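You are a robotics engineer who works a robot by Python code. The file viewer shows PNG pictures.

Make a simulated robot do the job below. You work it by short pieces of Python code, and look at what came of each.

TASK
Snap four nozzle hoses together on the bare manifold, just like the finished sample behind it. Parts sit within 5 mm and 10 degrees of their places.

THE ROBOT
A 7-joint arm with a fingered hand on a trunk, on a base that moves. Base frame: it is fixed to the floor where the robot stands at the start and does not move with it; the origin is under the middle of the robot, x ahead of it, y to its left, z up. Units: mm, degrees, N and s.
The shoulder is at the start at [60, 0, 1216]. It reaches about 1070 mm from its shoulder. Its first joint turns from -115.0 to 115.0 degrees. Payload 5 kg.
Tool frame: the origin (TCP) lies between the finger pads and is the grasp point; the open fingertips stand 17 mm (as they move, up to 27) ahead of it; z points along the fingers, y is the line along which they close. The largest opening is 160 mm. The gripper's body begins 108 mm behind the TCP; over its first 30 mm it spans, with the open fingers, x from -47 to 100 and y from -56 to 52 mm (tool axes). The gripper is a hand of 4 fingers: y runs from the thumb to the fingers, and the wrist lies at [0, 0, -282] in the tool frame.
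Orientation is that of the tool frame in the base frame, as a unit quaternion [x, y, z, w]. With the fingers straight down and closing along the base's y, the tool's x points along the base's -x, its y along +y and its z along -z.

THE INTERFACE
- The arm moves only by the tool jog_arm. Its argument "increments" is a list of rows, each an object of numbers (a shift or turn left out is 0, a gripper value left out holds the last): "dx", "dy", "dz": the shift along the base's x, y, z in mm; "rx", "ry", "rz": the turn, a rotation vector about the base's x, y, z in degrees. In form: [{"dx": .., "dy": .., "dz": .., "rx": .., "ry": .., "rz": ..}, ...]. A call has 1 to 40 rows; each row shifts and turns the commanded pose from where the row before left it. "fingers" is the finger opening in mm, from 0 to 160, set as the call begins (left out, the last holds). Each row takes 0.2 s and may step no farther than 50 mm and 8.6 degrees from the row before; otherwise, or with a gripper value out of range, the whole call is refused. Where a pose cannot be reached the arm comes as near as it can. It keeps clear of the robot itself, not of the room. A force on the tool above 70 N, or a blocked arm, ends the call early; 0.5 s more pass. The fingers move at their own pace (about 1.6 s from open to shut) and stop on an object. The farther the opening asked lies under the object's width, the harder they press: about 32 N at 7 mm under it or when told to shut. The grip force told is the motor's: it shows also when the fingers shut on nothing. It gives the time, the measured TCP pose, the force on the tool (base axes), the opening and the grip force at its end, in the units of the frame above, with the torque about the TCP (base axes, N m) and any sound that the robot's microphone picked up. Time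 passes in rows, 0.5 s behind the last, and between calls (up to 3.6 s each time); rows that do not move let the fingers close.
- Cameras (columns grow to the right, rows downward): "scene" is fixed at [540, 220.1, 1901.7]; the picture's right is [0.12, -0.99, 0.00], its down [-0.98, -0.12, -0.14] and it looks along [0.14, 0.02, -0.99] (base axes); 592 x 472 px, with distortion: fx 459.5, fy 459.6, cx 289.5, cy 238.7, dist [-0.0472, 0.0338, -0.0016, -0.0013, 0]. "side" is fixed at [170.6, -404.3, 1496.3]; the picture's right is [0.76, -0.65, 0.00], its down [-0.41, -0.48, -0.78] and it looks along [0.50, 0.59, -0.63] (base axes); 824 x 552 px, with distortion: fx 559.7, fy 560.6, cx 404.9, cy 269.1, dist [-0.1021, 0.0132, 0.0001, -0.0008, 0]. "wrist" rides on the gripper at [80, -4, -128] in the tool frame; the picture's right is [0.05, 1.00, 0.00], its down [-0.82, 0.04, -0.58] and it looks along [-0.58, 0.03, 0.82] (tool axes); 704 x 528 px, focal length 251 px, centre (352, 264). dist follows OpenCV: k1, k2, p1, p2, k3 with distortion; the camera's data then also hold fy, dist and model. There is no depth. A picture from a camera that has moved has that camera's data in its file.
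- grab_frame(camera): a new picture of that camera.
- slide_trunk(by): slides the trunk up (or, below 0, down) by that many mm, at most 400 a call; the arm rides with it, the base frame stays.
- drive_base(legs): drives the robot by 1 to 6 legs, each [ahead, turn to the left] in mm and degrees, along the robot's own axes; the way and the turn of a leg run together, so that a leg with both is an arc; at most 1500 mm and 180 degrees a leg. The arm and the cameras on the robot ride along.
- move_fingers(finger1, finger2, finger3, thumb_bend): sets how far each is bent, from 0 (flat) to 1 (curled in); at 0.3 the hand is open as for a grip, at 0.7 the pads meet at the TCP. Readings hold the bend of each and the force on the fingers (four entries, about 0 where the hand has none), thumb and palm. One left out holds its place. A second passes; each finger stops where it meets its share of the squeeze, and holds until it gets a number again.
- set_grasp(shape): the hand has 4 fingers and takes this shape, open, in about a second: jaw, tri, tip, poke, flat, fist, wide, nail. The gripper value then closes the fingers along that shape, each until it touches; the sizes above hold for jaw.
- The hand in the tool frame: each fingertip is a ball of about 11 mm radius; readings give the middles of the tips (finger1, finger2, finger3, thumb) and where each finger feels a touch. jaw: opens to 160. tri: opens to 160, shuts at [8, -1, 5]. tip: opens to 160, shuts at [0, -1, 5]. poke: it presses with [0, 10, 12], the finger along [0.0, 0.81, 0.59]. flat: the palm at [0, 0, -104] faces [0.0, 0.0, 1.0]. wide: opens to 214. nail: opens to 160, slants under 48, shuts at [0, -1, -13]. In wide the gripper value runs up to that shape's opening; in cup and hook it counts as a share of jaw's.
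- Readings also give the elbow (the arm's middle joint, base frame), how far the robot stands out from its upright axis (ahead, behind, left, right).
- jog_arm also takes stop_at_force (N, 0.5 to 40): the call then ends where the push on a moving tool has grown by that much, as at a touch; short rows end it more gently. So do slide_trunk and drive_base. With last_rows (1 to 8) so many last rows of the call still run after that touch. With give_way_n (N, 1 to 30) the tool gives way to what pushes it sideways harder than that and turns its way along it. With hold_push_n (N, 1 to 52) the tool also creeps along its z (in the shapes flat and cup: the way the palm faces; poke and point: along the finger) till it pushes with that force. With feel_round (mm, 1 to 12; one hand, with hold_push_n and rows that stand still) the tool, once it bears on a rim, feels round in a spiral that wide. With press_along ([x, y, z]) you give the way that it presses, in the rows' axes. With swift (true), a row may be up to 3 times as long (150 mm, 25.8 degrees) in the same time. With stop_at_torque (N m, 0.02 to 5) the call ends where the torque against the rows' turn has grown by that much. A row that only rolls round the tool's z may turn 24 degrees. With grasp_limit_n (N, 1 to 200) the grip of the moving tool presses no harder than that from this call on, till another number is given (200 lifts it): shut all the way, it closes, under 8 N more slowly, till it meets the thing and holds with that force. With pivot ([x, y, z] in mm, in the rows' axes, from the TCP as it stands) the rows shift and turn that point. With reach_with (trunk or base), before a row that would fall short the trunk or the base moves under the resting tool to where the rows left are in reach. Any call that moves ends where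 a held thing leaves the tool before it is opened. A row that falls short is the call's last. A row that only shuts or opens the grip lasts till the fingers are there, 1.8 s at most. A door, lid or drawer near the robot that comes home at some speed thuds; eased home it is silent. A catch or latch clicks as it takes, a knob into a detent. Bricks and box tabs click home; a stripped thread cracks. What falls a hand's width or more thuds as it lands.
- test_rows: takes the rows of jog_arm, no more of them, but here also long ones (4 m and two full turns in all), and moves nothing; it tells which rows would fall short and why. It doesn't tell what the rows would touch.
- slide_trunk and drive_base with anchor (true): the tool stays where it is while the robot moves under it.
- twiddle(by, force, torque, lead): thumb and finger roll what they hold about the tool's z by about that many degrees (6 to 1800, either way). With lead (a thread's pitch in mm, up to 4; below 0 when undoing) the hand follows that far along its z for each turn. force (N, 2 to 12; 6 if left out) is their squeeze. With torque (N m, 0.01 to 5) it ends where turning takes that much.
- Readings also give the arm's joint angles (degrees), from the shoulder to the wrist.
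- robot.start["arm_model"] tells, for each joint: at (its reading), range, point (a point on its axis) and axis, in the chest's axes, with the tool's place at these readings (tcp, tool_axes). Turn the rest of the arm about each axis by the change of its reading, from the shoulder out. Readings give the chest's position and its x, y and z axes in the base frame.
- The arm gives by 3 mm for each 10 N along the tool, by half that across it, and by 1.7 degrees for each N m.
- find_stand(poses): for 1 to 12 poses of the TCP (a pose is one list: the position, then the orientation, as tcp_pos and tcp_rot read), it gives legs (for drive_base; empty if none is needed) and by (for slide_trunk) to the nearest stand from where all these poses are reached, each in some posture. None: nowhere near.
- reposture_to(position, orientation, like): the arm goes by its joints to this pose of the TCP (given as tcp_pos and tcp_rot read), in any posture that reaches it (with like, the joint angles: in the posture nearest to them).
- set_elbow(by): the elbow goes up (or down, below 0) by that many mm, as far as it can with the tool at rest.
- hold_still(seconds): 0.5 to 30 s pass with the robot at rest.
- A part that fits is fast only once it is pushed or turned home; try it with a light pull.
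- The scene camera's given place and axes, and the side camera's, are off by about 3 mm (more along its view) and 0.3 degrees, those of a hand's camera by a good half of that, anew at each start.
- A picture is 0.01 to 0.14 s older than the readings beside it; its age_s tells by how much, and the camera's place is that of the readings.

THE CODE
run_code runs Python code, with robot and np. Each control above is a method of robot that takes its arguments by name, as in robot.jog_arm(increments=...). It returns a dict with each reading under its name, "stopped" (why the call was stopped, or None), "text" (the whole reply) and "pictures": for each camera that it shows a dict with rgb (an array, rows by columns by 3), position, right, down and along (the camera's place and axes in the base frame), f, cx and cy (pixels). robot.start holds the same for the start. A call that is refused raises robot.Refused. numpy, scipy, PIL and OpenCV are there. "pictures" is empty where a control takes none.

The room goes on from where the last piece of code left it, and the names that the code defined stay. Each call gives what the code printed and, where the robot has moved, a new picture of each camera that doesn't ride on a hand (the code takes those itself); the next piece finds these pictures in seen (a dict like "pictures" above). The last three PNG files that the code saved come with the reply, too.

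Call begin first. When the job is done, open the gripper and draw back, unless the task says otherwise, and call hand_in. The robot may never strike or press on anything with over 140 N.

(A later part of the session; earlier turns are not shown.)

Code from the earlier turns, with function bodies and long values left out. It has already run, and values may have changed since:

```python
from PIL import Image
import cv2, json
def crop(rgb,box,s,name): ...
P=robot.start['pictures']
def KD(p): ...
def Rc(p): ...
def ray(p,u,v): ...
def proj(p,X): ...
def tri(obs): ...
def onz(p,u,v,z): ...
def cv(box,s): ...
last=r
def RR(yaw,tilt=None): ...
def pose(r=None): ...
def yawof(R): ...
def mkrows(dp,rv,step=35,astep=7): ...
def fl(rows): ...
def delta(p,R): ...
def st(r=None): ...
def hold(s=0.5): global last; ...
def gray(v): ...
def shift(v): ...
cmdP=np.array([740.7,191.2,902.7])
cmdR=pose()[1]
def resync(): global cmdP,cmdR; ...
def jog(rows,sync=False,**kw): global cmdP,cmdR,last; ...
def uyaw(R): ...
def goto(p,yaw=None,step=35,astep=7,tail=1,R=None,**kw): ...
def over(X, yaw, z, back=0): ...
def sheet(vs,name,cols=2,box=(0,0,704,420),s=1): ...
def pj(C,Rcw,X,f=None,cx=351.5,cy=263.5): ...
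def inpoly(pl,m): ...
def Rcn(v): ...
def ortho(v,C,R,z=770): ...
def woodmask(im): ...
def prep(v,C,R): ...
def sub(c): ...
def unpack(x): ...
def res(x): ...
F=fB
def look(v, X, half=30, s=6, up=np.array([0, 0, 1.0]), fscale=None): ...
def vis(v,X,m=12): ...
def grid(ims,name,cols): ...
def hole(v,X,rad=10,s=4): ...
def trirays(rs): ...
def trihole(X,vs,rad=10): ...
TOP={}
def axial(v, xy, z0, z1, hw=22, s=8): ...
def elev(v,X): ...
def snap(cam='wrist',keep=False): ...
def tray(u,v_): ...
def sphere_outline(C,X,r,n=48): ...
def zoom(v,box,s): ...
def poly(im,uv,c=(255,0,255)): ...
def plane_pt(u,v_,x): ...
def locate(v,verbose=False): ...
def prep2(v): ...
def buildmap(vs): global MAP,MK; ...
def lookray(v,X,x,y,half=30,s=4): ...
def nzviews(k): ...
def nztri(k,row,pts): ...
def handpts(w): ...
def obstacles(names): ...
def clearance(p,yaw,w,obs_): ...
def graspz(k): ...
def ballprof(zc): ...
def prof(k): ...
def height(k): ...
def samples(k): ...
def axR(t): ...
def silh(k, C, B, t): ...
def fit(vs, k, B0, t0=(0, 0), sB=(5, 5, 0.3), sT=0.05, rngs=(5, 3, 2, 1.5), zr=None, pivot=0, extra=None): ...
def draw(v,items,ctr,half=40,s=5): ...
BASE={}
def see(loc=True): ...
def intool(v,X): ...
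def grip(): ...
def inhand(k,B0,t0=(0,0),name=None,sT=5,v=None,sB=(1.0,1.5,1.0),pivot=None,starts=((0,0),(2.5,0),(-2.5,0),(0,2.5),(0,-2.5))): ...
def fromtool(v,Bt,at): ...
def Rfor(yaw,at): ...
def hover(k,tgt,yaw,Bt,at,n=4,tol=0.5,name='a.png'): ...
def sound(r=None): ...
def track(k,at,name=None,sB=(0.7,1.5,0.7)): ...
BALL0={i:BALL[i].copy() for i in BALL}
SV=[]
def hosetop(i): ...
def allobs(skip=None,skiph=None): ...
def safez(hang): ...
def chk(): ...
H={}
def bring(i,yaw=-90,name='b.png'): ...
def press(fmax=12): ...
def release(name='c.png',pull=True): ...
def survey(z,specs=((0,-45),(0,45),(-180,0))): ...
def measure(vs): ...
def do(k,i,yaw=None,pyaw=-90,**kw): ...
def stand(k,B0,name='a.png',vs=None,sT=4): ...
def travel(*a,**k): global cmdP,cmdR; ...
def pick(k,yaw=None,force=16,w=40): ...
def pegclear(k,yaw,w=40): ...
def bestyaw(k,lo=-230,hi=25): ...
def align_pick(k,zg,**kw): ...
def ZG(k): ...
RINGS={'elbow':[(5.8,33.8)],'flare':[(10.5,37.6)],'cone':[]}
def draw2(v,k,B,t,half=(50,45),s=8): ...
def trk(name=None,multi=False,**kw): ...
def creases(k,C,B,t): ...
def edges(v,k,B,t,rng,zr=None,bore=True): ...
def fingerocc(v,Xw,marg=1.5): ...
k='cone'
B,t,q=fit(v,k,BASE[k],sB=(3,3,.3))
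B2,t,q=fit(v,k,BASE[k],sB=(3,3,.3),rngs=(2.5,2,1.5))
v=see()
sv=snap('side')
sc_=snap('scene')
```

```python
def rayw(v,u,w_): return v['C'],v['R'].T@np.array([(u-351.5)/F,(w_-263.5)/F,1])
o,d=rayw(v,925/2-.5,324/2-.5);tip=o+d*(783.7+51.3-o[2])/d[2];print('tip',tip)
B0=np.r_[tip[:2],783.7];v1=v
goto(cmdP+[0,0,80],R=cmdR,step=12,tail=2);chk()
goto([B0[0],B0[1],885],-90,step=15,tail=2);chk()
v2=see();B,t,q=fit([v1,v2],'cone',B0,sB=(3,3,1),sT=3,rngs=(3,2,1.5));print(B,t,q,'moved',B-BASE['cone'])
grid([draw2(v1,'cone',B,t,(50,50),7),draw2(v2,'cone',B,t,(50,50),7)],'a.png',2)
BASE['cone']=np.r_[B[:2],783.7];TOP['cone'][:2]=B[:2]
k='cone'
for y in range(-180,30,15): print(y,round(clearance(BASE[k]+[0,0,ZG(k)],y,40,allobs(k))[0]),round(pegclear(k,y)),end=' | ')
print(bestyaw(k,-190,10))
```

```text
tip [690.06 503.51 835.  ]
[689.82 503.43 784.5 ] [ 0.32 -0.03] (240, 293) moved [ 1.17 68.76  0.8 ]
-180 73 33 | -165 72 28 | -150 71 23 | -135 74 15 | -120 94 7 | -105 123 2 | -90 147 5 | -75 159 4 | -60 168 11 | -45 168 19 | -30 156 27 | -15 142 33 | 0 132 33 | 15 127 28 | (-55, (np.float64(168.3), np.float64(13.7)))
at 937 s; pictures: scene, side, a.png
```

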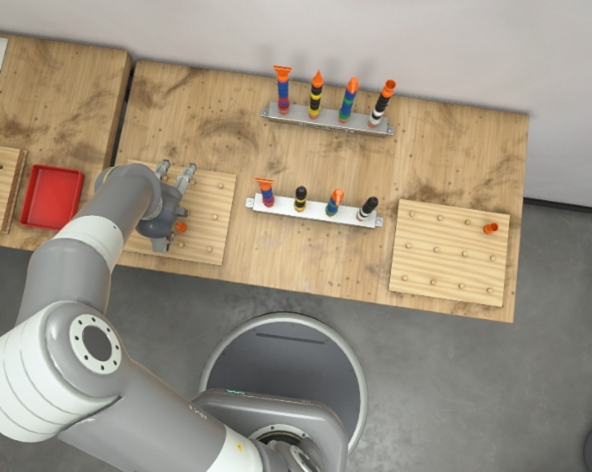

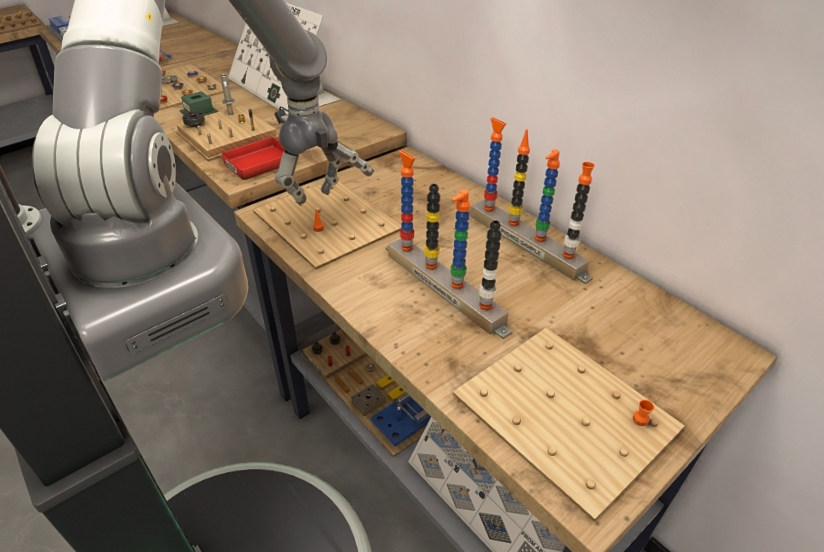

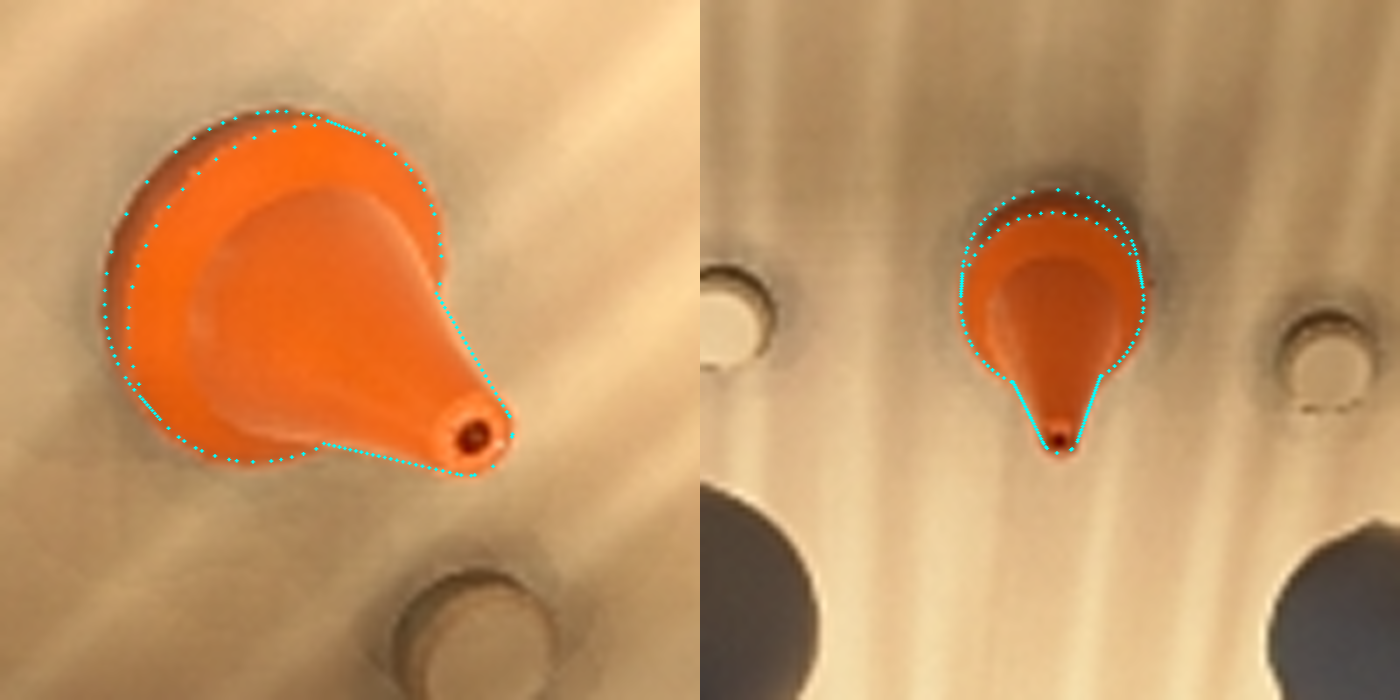

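```python
_align2=align_pick
def isorange(v,X):
    u=np.round(pj(v['C'],v['R'],X)).astype(int);c=v['rgb'][u[1]-2:u[1]+3,u[0]-2:u[0]+3].reshape(-1,3).mean(0)
    return c[0]>1.7*c[1] and c[0]>2.5*c[2]
def align_pick(k,zg,**kw):
    v=see();assert isorange(v,BASE[k]+[0,0,14]),'part not at its place'
    return _align2(k,zg,**kw)
goto(cmdP,-40,tail=1)
_sz=safez;safez=lambda hang:885
try: v,B,t=pick('cone',-40)
finally: safez=_sz
print(H['q'])
Image.fromarray(draw2(v,'cone',B,t,(60,55),7)).save('a.png')
```

```text
PICK cone yaw -40 clear (np.float64(166.44589569719093), 'hose1')
 align cone err [ 1.07 -0.33 -1.96] (144, 157) nloc 49 dB [ 0.56 -0.24  0.06]
 align cone err [-0.39  0.01  0.5 ] (136, 159) nloc 49 dB [ 0.6  -0.31  0.09]
 align cone err [-0.46 -0.37  0.73] (121, 164) nloc 24 dB [ 1.09 -0.05  0.19]
 w 13.6 g 5.4 ff [0.1, 3.7, 0.0, 0.0, 3.6, 0.0] tips [-0.1, 15.4, 5.9] [-0.9, -20.8, 3.7] touch [None, [0.7, 6.1, 9.9], None, [-0.4, -10.6, 8.2]] F [-0.24, -0.04, 0.6]
 held cone B [689.85 502.46 783.8 ] lean [0.97 0.05] tool [ 0.48 -2.13 28.97] axis [-0.92  0.68] (94, 100)
 w 13.6 g 5.3 ff [0.0, 3.5, 0.0, 0.0, 3.5, 0.1] tips [-0.1, 15.4, 5.9] [-0.9, -20.8, 3.7] touch [None, [0.9, 6.6, 10.7], None, [-0.1, -11.1, 9.3]] F [-0.06, -0.08, 0.12]
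 held cone B [688.07 501.93 820.83] lean [1.67 0.7 ] tool [ 0.35 -2.62 29.23] axis [-1.02  1.69] (96, 99)
 w 13.6 g 4.9 ff [0.0, 3.4, 0.1, 0.0, 3.5, 0.1] tips [-0.1, 15.4, 5.9] [-0.9, -20.8, 3.7] touch [None, [1.5, 7.4, 10.7], None, [0.0, -11.0, 8.1]] F [0.05, -0.11, 0.01]
 held cone B [687.55 501.81 821.11] lean [4.01 3.59] tool [ 0.48 -3.   28.8 ] axis [-0.97  5.38] (64, 104)
0.6153846153846154
at 951 s; pictures: scene, side, a.png
```

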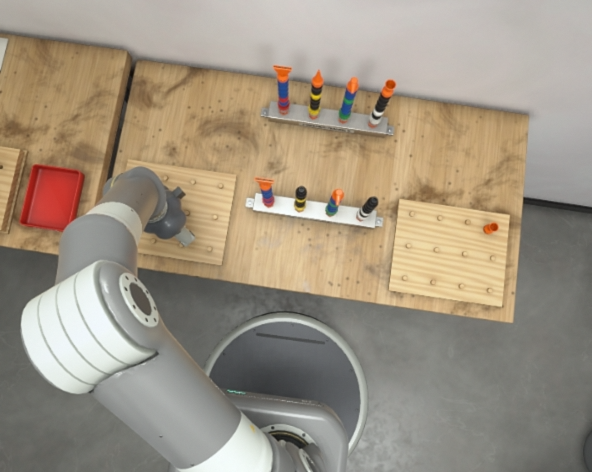

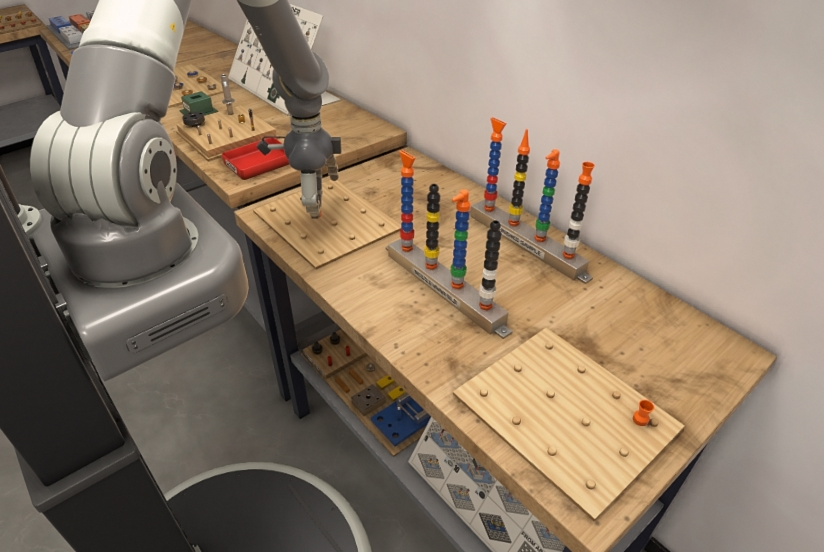

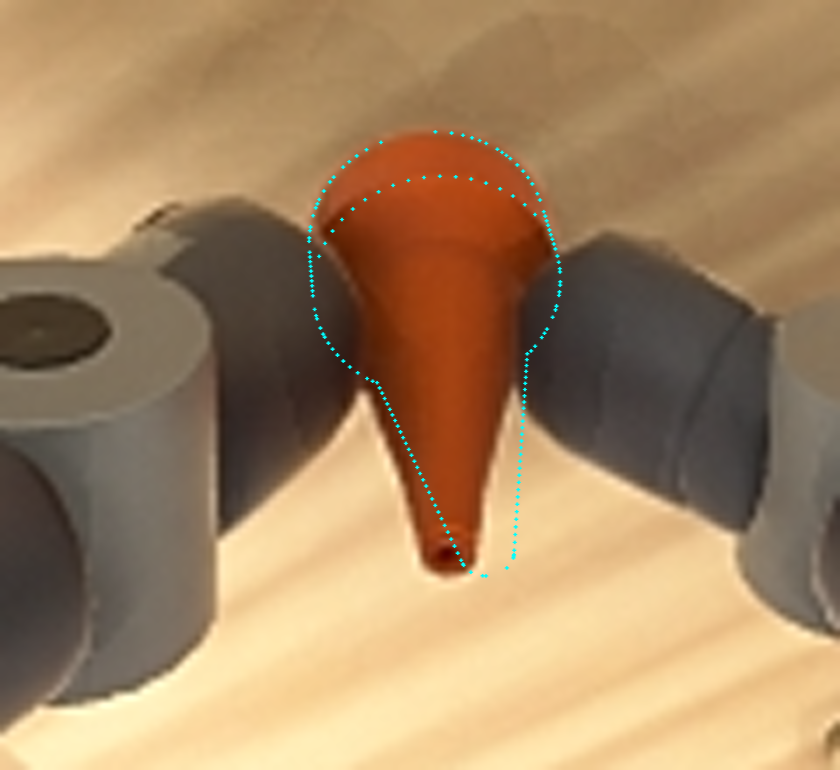

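```python
at=np.array([np.radians(-1.0),np.radians(1.7),-1]);at/=np.linalg.norm(at);H['at']=at;Pt=np.array([0.35,-2.62,29.23])+at*17;H['lock']=True
v,B,t=trk();assert H['q']>0.8
a0=H['at'].copy();ok=bring(2,-90);dv=np.degrees(np.linalg.norm(H['at']-a0));print(ok,H['q'],dv);grip()
Image.fromarray(draw2(H['v'],'cone',H['B'],H['t'],(60,55),7)).save('b.png')
```

```text
held cone B [687.92 501.85 820.39] lean [1.79 0.74] tool [ 0.24 -2.69 29.5 ] axis [-1.09  1.78] (96, 100)
BRING cone to 2 clear (np.float64(53.84591390276297), 'hose3')
 held cone B [770.05 223.63 999.34] lean [ 0.63 -0.59] tool [ 0.59 -2.99 29.34] axis [-1.94  2.38] (89, 103)
  hover err [ 0.35 -2.05 -3.13] nloc 87
 held cone B [771.91 220.93 996.92] lean [ 0.23 -0.41] tool [ 0.49 -2.79 29.38] axis [-1.73  2.07] (93, 100)
  hover err [-1.51  0.65 -0.7 ] nloc 82
 held cone B [771.35 220.86 995.49] lean [ 0.18 -0.39] tool [ 0.48 -2.72 29.43] axis [-1.73  2.02] (96, 100)
  hover err [-0.96  0.71  0.72] nloc 86
 held cone B [770.13 222.04 996.43] lean [ 0.49 -0.75] tool [ 0.67 -2.93 29.37] axis [-2.13  2.29] (89, 101)
  hover err [ 0.27 -0.46 -0.22] nloc 88
True 0.8811881188118812 1.163920948780611
 w 13.6 g 5.3 ff [0.0, 3.2, 0.0, 0.1, 3.1, 0.0] tips [-0.1, 15.4, 5.9] [-0.4, -20.4, 4.1] touch [None, [1.1, 7.3, 9.3], None, [-0.6, -10.6, 8.6]] F [-0.42, 0.4, 0.36]
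at 960 s; pictures: scene, side, b.png
```

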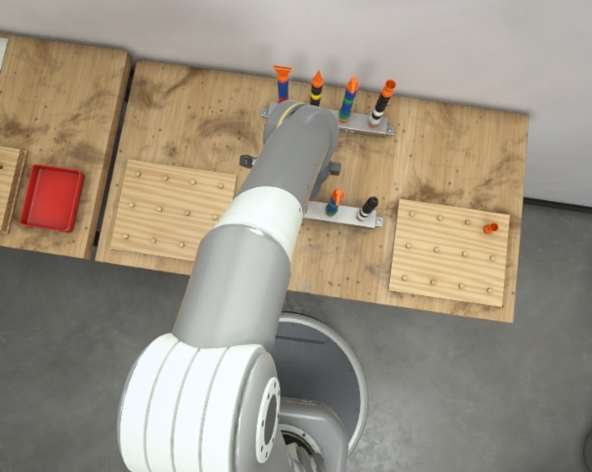

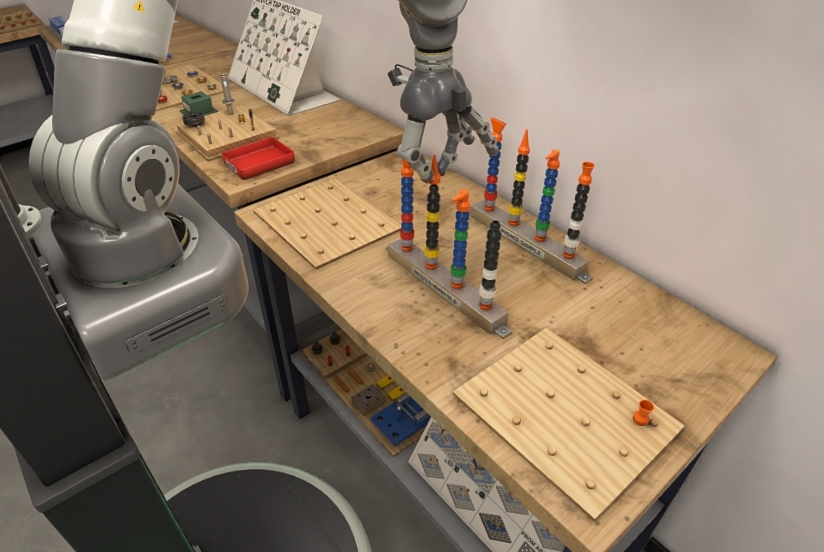

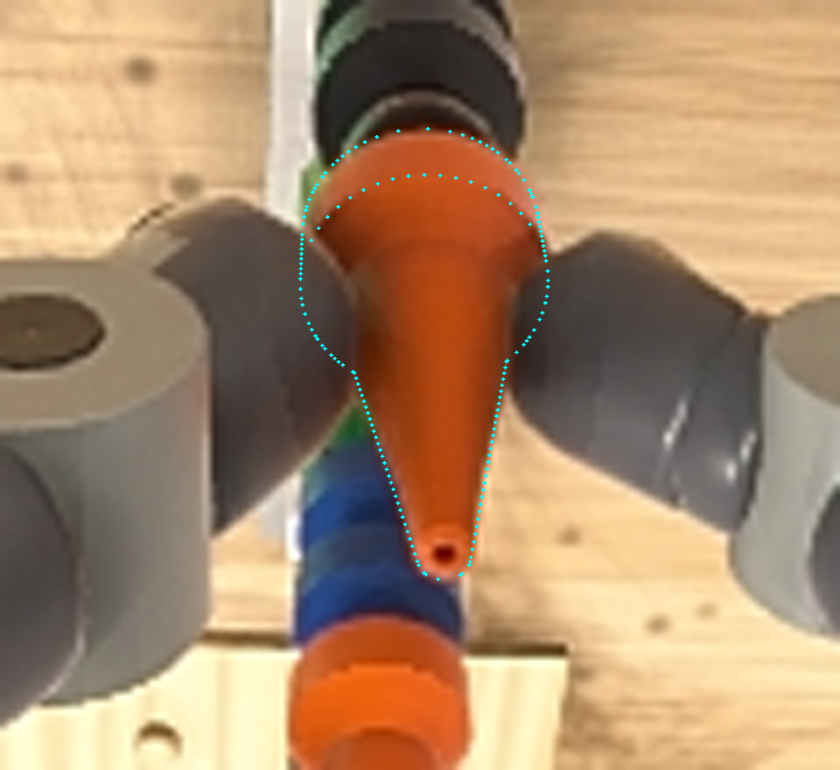

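```python
if press(): release();H['lock']=False
```

```text
held cone B [769.86 222.58 991.5 ] lean [ 0.75 -1.07] tool [ 1.01 -3.11 29.35] axis [-2.42  2.55] (88, 102)
  left 10.8 F [0.02 0.11 0.38] w 13.6 []
  left 9.3 F [-0.25 -0.06 -0.29] w 13.6 []
  left 7.8 F [ 0.06 -0.18 -0.05] w 13.6 []
  left 6.3 F [ 0.03 -0.15 -0.04] w 13.6 []
  left 4.8 F [-0.2  -0.11 -0.18] w 13.6 []
  left 3.3 F [-0.19  0.43 -0.17] w 13.6 []
  left 1.8 F [-0.07  0.21  0.03] w 13.6 []
  left 0.8 F [0.   0.36 0.01] w 13.6 []
  left -0.2 F [0.26 0.   0.36] w 13.6 []
  left -1.2 F [ 0.53 -0.14  0.05] w 13.6 []
  left -2.2 F [-0.2  -0.09  0.32] w 13.6 []
  left -3.2 F [ 0.38 -0.08  1.77] w 13.7 []
  left -4.2 F [0.17 0.19 2.91] w 13.7 []
  left -5.2 F [ 0.11 -0.01  5.96] w 14.1 ['heard: snap']
  pull [-0.05 -0.01  6.15] -> [ 0.29 -0.3  -5.13] after 6 mm []
 stands cone B [770.45 221.62 979.21] d [0.06 0.04 0.24] lean [ 0.14 -0.61] (140, 165)
  hose 2 ['vyel', 'black3', 'yel1', 'black2', 'cone'] ball off [ -0.4    0.3  158.52]
at 985 s; pictures: scene, side, c.png
```

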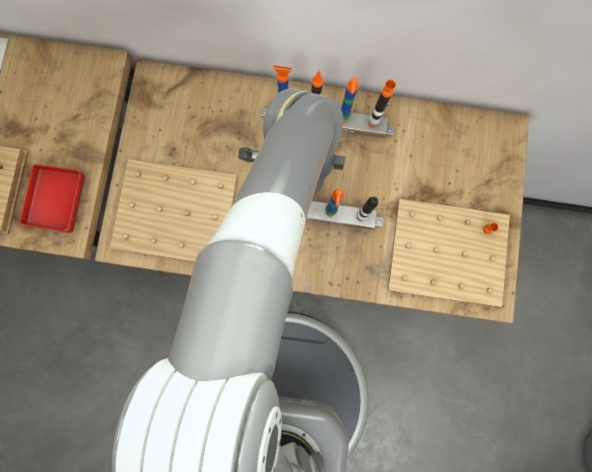

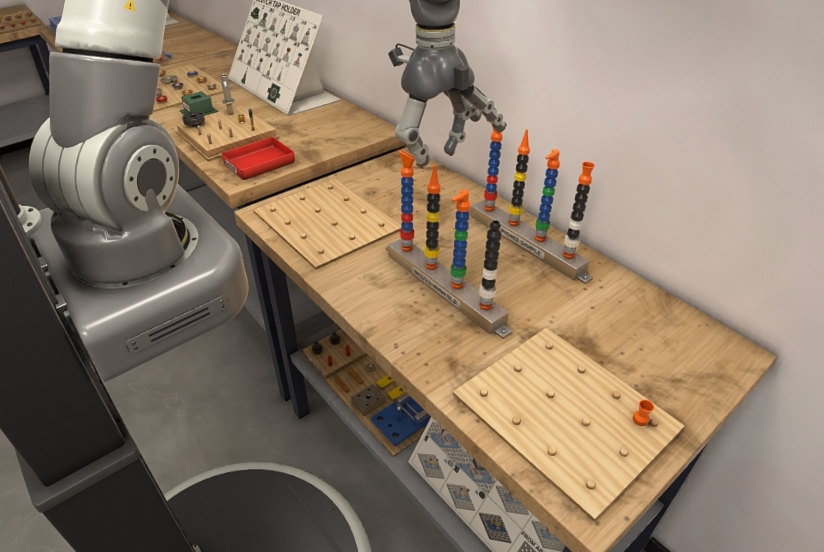

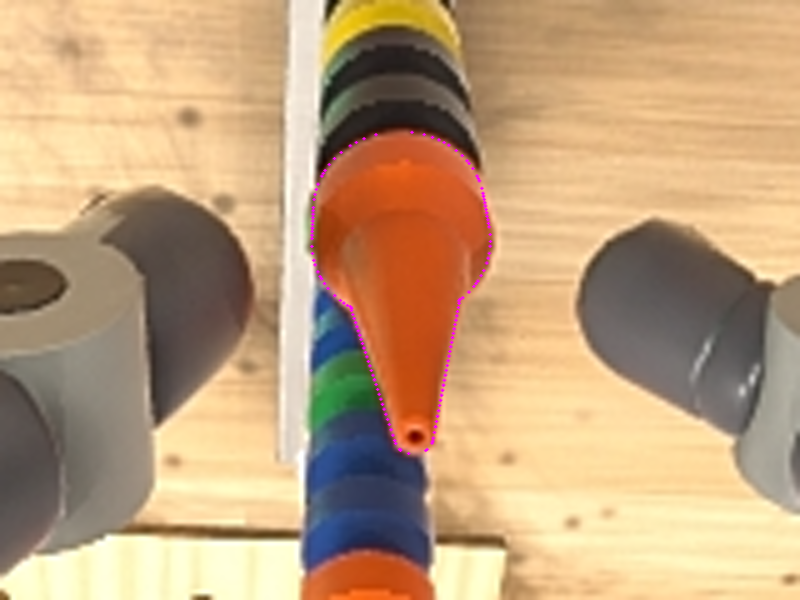

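```python
print(bestyaw('flare',-130,10))
v,B,t=pick('flare',bestyaw('flare',-130,10)[0]);print(H['q'])
Image.fromarray(draw2(v,'flare',B,t,(60,55),7)).save('a.png')
```

```text
(-90, (np.float64(196.3), np.float64(13.2)))
PICK flare yaw -90 clear (np.float64(196.2856976963614), 'hose4')
 align flare err [-1.44 -0.44  0.59] (139, 162) nloc 25 dB [ 0.08 -0.   -0.12]
 align flare err [0.48 0.   0.01] (131, 160) nloc 25 dB [ 0.08 -0.01  0.02]
 align flare err [ 1.16 -1.25 -0.07] (141, 182) nloc 12 dB [ 0.14 -0.08 -0.16]
 align flare err [ 0.07 -0.22  0.08] (143, 179) nloc 12 dB [ 0.2   0.   -0.23]
 w 13.7 g 16.2 ff [0.0, 14.9, 0.0, 0.1, 14.3, 0.0] tips [0.4, 15.5, 5.6] [0.3, -20.0, 4.0] touch [None, [0.3, 9.1, 8.3], None, [-0.4, -11.8, 5.6]] F [0.08, 0.09, 1.34]
 held flare B [ 777.59 -249.42  784.52] lean [2.33 0.25] tool [-0.69 -2.08 28.77] axis [0.19 2.32] (111, 137)
 w 13.9 g 16.1 ff [0.0, 15.1, 0.1, 0.0, 14.7, 0.1] tips [0.4, 15.5, 5.6] [-0.6, -20.2, 3.7] touch [None, [0.0, 7.7, 6.3], None, [-0.6, -11.1, 6.5]] F [0.15, 0.08, 0.13]
 held flare B [ 777.29 -251.28  821.05] lean [ 2.12 -0.29] tool [-0.31 -1.61 28.75] axis [-0.3   2.09] (92, 137)
0.6715328467153284
at 1003 s; pictures: scene, side, a.png
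```

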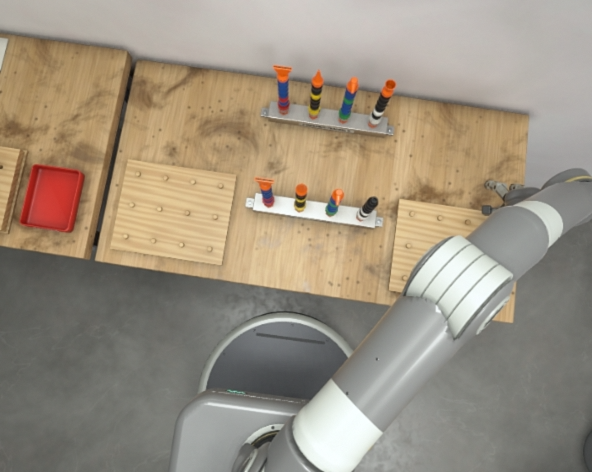

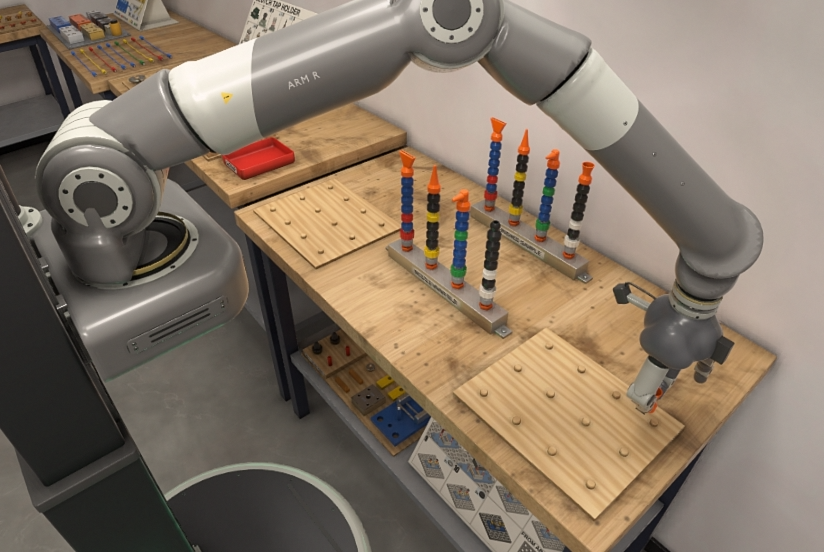

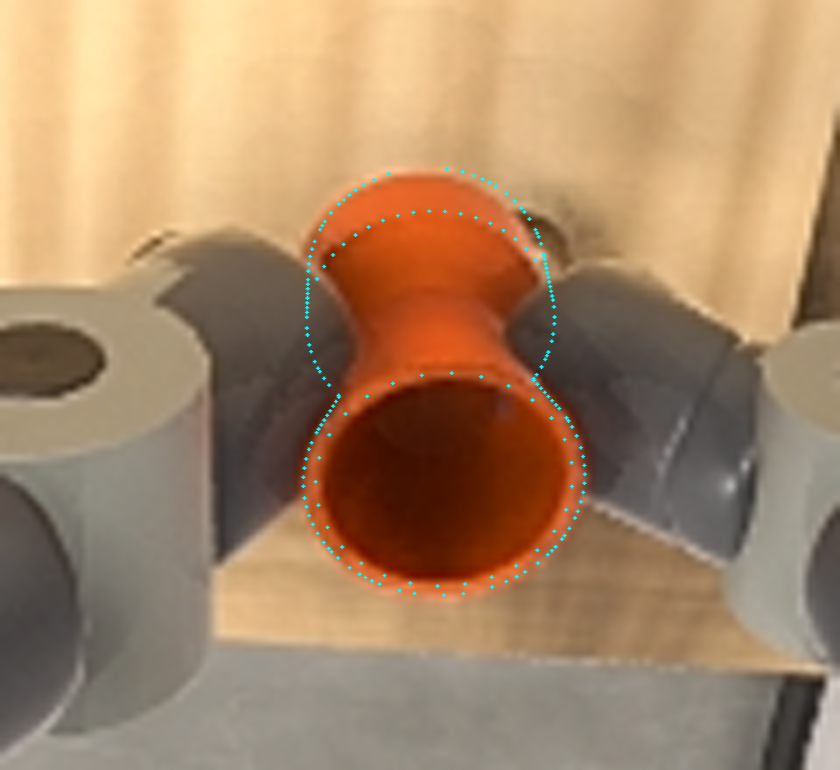

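```python
RINGS['flare']=[(10.1,37.6)]
at=np.array([0,np.radians(3.5),-1]);at/=np.linalg.norm(at);H['at']=at;Pt=np.array([-0.6,-2.8,28.7])+at*17;H['lock']=True
v,B,t=trk();im1=draw2(v,'flare',B,t,(50,50),7);assert H['q']>0.7
a0=H['at'].copy();ok=bring(4,-90);dv=np.degrees(np.linalg.norm(H['at']-a0));print(ok,H['q'],dv);grip()
grid([im1,draw2(H['v'],'flare',H['B'],H['t'],(50,50),7)],'b.png',2)
```

```text
held flare B [ 776.25 -252.05  820.83] lean [3.69 0.63] tool [-1.08 -2.63 28.97] axis [0.61 3.66] (124, 134)
BRING flare to 4 clear (np.float64(54.856121984056514), 'hose3')
 held flare B [ 767.33   72.37 1000.03] lean [ 0.93 -0.  ] tool [-1.1  -2.65 28.96] axis [0.72 4.28] (130, 133)
  hover err [-0.44 -0.74 -3.81] nloc 85
 held flare B [767.08  71.1  996.79] lean [-0.22 -0.12] tool [-1.09 -2.54 28.95] axis [0.71 4.14] (128, 133)
  hover err [-0.2   0.53 -0.58] nloc 84
True 0.9624060150375939 0.49079708576386605
 w 14.0 g 16.4 ff [0.1, 15.3, 0.0, 0.1, 14.5, 0.1] tips [0.4, 15.5, 5.6] [-0.4, -18.7, 3.6] touch [None, [-0.5, 9.0, 7.2], None, [-1.3, -11.4, 4.3]] F [-0.05, 0.12, 0.63]
at 1011 s; pictures: scene, side, b.png
```

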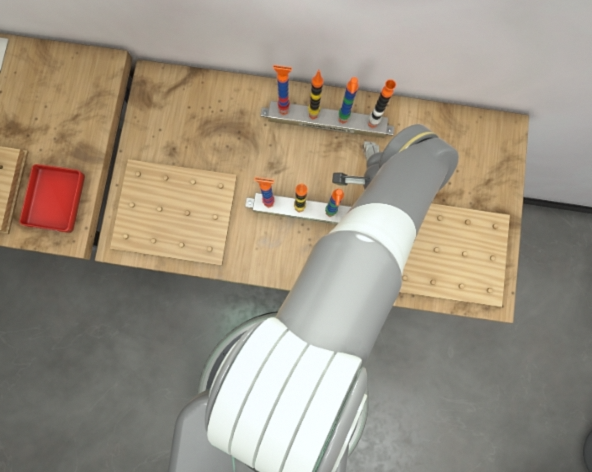

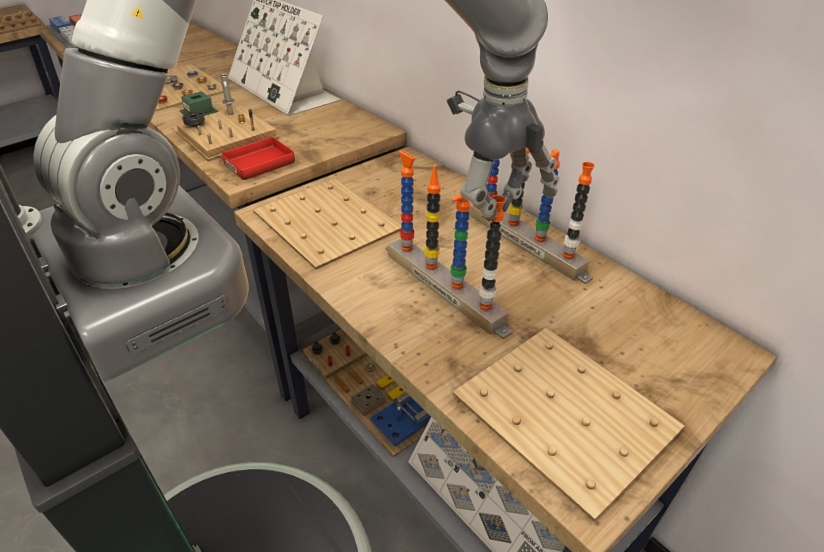

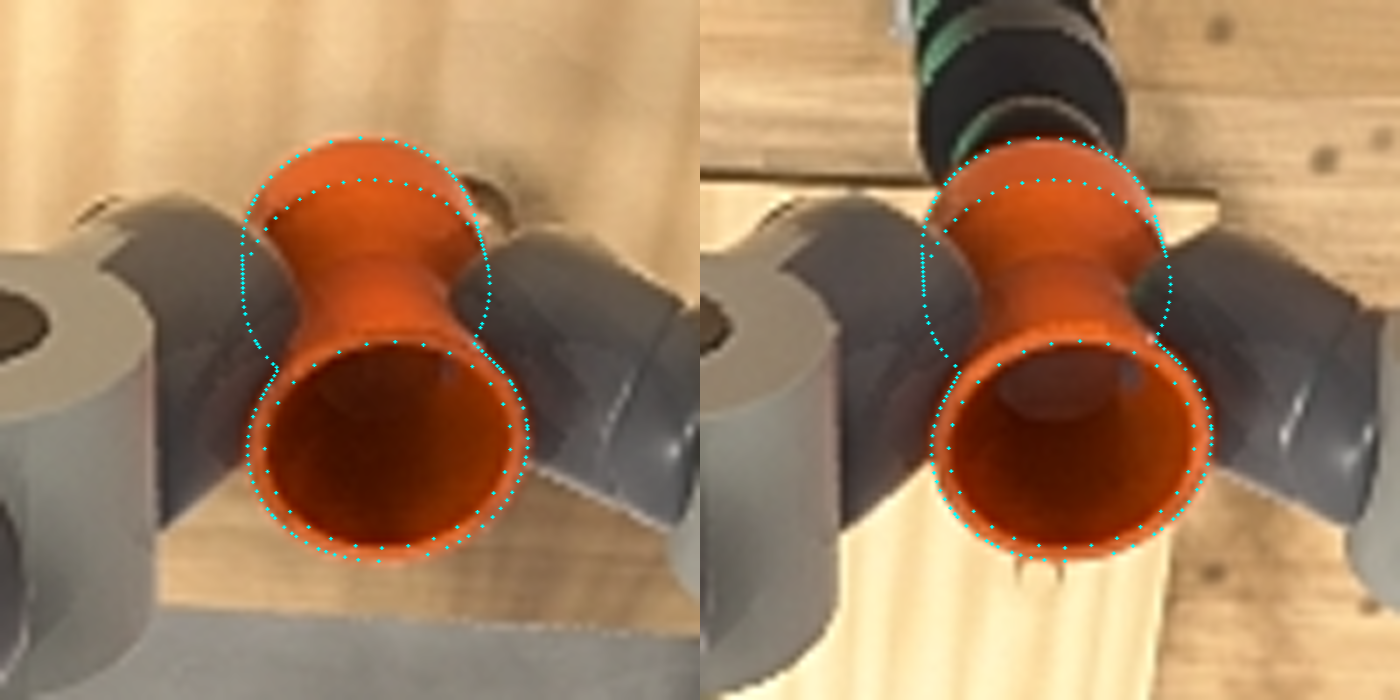

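```python
if press():
    release();H['lock']=False;H['k']=None
    FV=[]
    for p,yaw in [([725,110,1090],0),([725,255,1090],0),([770,330,1095],-90),([770,190,1095],-90),([800,120,1095],-180),([800,255,1095],-180),([590,190,1060],0)]:
        if p[0]<600: travel([700,190,1095],0,fingers=120)
        travel(p,yaw,fingers=120);FV.append(see())
    RINGS['elbow']=[]
    measure(FV[:6]);sheet(FV[:6],'a.png')
    Image.fromarray(cv2.resize(FV[6]['rgb'][150:400,170:540],None,fx=3.5,fy=3.5,interpolation=cv2.INTER_CUBIC)[::-1,::-1]).save('b.png')
```

```text
held flare B [766.24  72.49 990.58] lean [-0.08 -0.45] tool [-0.92 -2.65 28.9 ] axis [0.46 4.31] (126, 131)
  left 10.7 F [-0.05  0.02 -0.26] w 14.0 []
  left 9.2 F [-0.4   0.14  0.24] w 14.0 []
  left 7.7 F [ 0.18  0.02 -0.24] w 14.0 []
  left 6.2 F [ 0.13 -0.02  0.13] w 14.0 []
  left 4.7 F [ 0.22  0.03 -0.25] w 14.0 []
  left 3.2 F [-0.14 -0.03 -0.06] w 14.0 []
  left 1.7 F [-0.01  0.19  0.09] w 14.0 []
  left 0.7 F [-0.16 -0.07 -0.38] w 14.0 []
  left -0.3 F [ 0.1   0.31 -0.4 ] w 14.0 ['heard: snap']
  pull [ 0.    0.36 -1.07] -> [-0.46  0.19 -4.41] after 1 mm []
 stands flare B [766.99  71.76 978.86] d [ 0.1   0.13 -0.11] lean [ 0.02 -0.48] (167, 177)
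  hose 4 ['vwhite', 'black1', 'white1', 'black4', 'flare'] ball off [ -0.2    0.34 158.52]
1 flat base off [ 0.15 -0.08 -0.44] lean [-0.64 -0.26] top off [-0.05 -0.16 -0.44] (482, 658) 5
2 cone base off [-0.24 -0.06 -0.64] lean [ 0.25 -0.17] top off [-0.02 -0.21 -0.65] (527, 603) 4
3 elbow base off [-0.44  0.28  0.15] lean [ 1.34 -0.77] top off [ 0.35 -0.16  0.13] (427, 571) 4
4 flare base off [-0.09 -0.09 -0.69] lean [ 0.2  -0.28] top off [ 0.04 -0.28 -0.69] (733, 1011) 5
at 1057 s; pictures: scene, side, c.png, a.png, b.png
```

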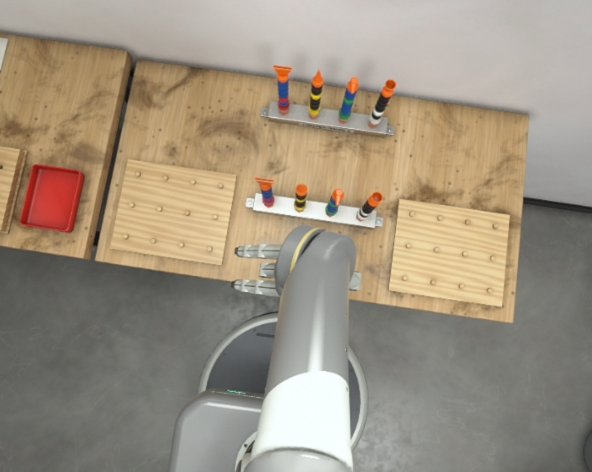

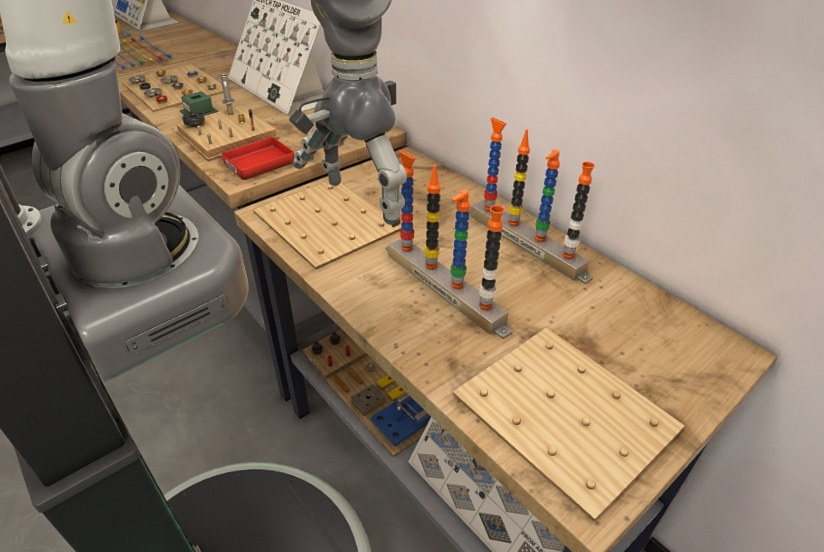

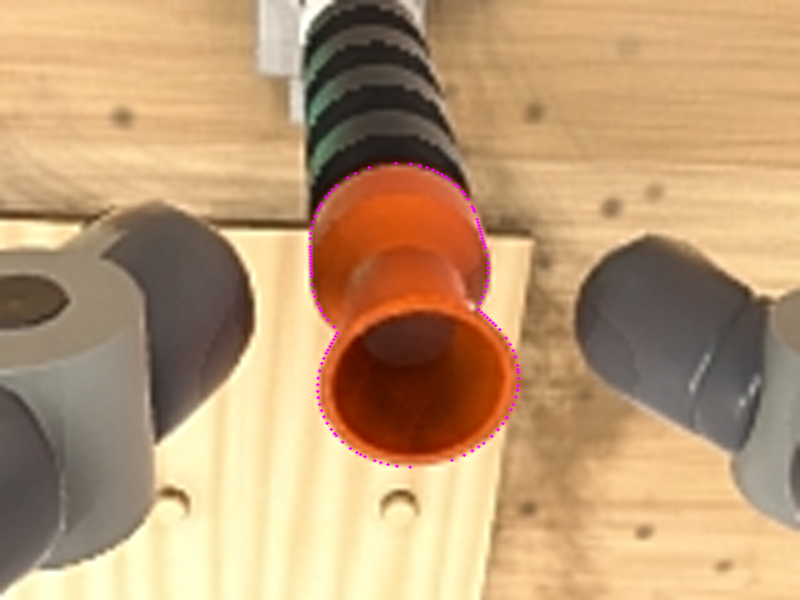

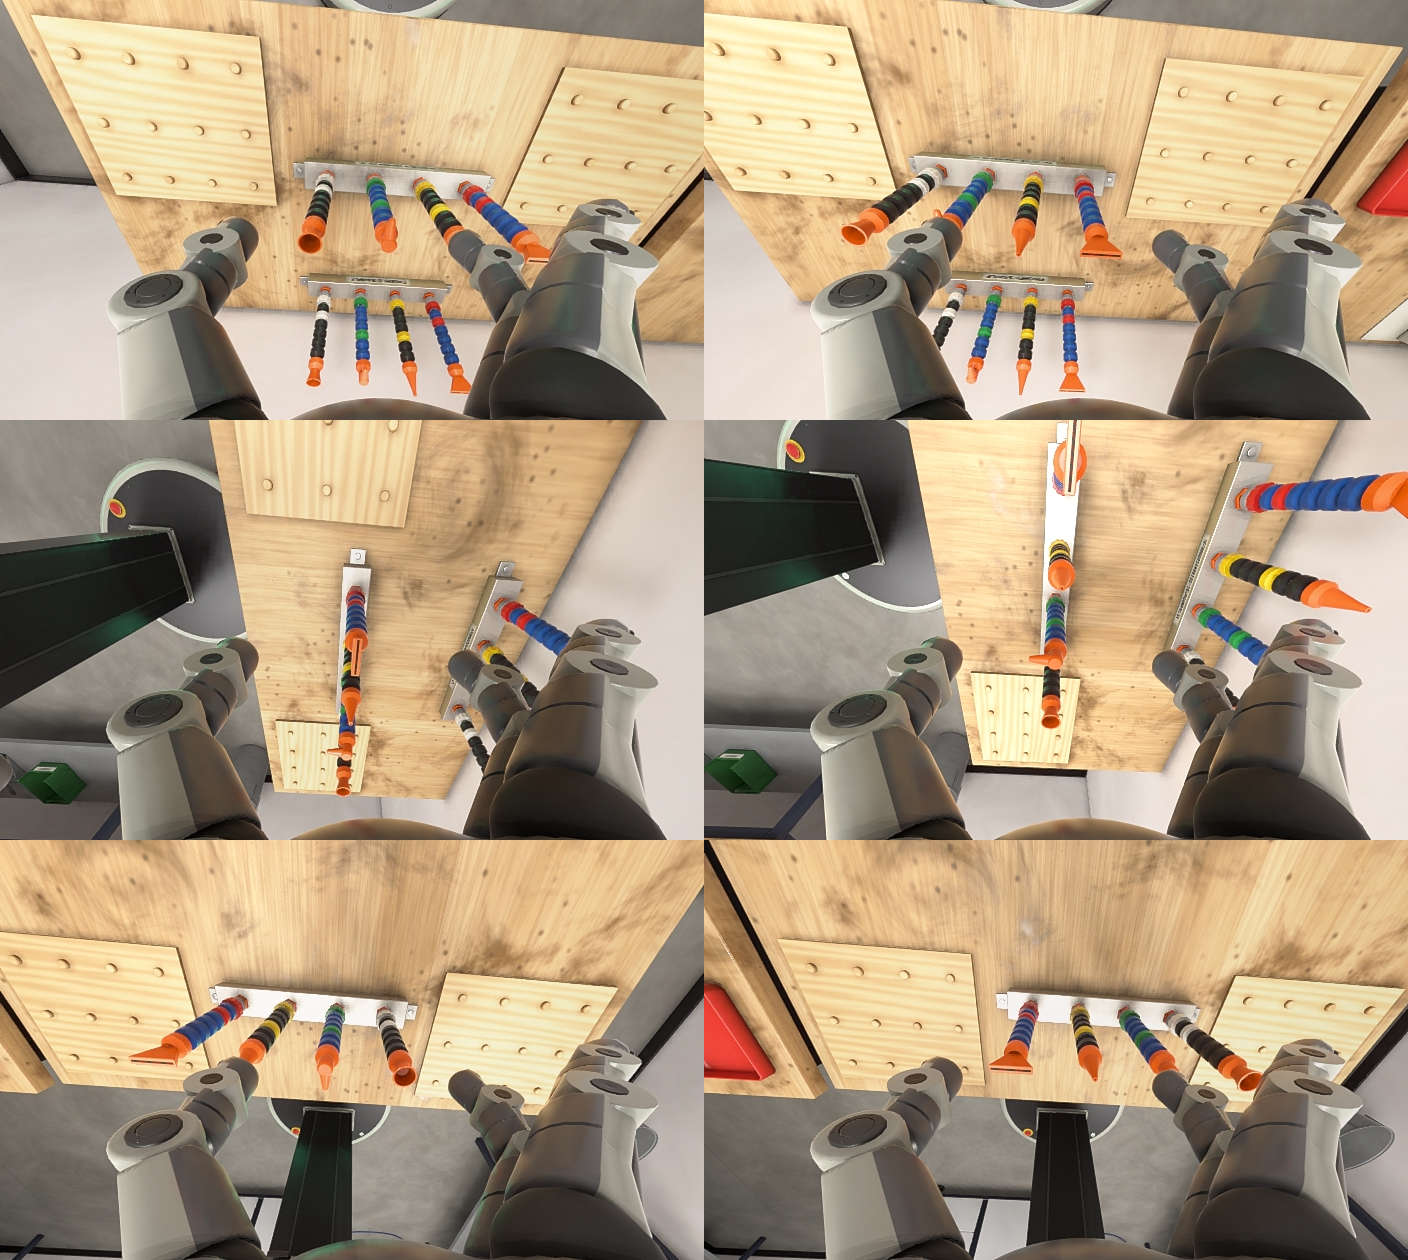

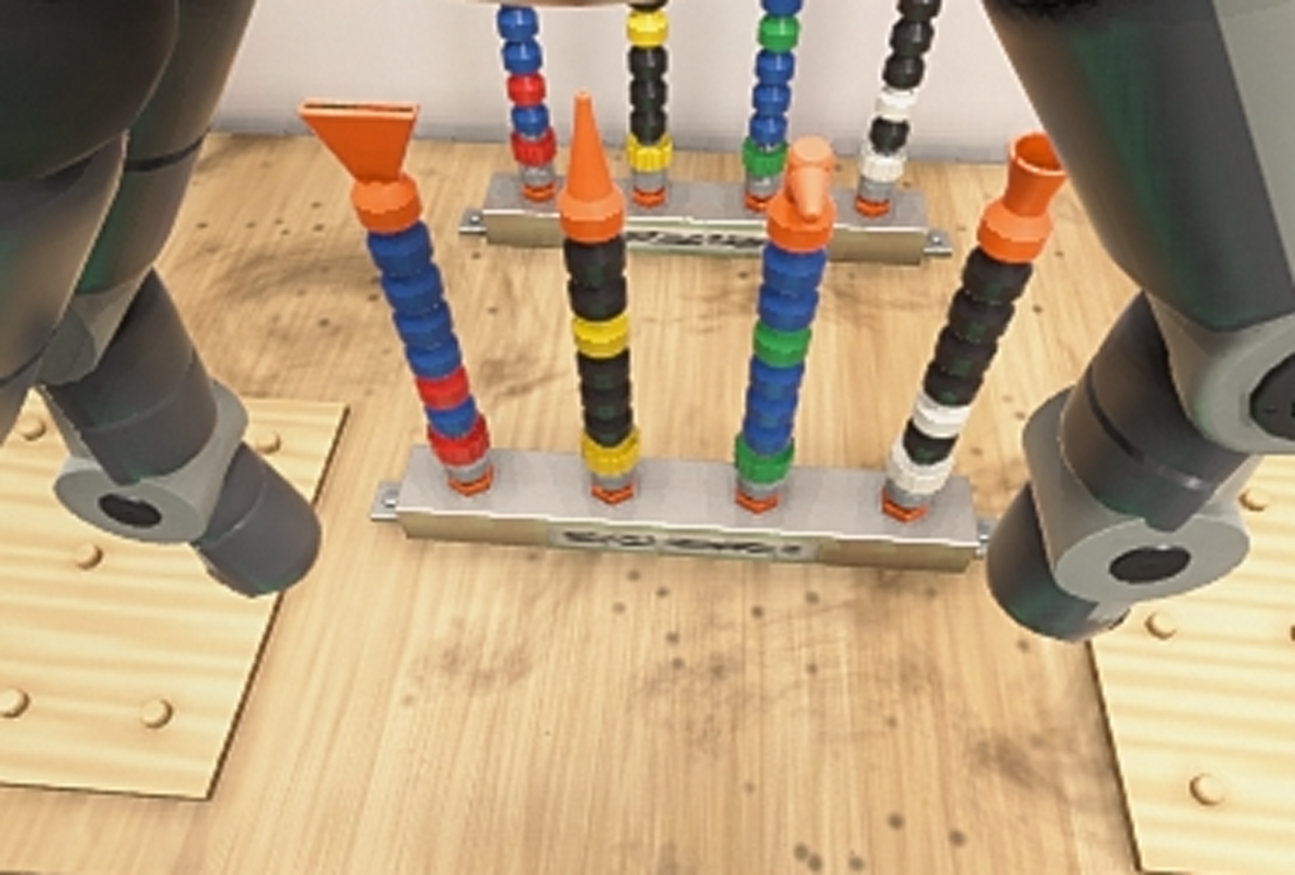

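```python
off=np.array([240*np.cos(np.radians(-1.35)),240*np.sin(np.radians(-1.35)),0])
for i,k in [(1,'flat'),(2,'cone'),(3,'elbow'),(4,'flare')]:
    B0=np.r_[BALL0[i][:2],978.5]+off;vv=[v for v in SV+FV[:2] if vis(v,B0+[0,0,20],4)]
    B,t,q=fit(vv,k,B0,sB=(4,4,4),sT=3,rngs=(4,3,2,1.5));print('sample',k,B,'vs mine +240 mm',B-B0,t,q,len(vv))
ims=[]
for k,i,vm,vs_ in [('flat',1,FV[1],SV[2]),('elbow',3,FV[0],SV[1])]:
    B0=np.r_[BALL0[i][:2],978.5];ims+=[draw2(vm,k,B0,(0,0),(35,35),6),draw2(vs_,k,B0+off,(0,0),(35,35),6)]
grid(ims,'a.png',4)
goto([560,260,1150],0,fingers=160);hold(3);st()
sv=snap('side');crop(sv['rgb'],(370,100,620,350),4.5,'b.png')
d=np.abs(sv['rgb'].astype(int)-P['side']['rgb']).max(-1);Image.fromarray(np.clip(d*3,0,255).astype(np.uint8)).save('c.png')
```

```text
sample flat [1012.07  290.53  979.46] vs mine +240 mm [-0.26 -0.23  0.96] [-0.86 -0.43] (483, 533) 4
sample cone [1010.47  215.6   979.04] vs mine +240 mm [-0.26 -0.02  0.54] [-0.53 -0.08] (852, 898) 5
sample elbow [1007.04  140.75  980.28] vs mine +240 mm [-1.89  0.22  1.78] [ 3.85 -0.27] (557, 641) 4
sample flare [1007.02   65.63  978.63] vs mine +240 mm [ 0.   -0.    0.13] [-0.31  0.28] (537, 625) 3
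p [ 560.   259.6 1149.3] yaw 0.0 z [0.002, 0.002, -1.0] F [0.08, -0.13, 0.04] T [0.0, -0.04, 0.02] w 159.4 g 0.1 J [-20.6, -14.8, -7.8, 135.5, -21.2, 69.4, -95.1]
at 1061 s; pictures: scene, side, a.png, b.png, c.png
```

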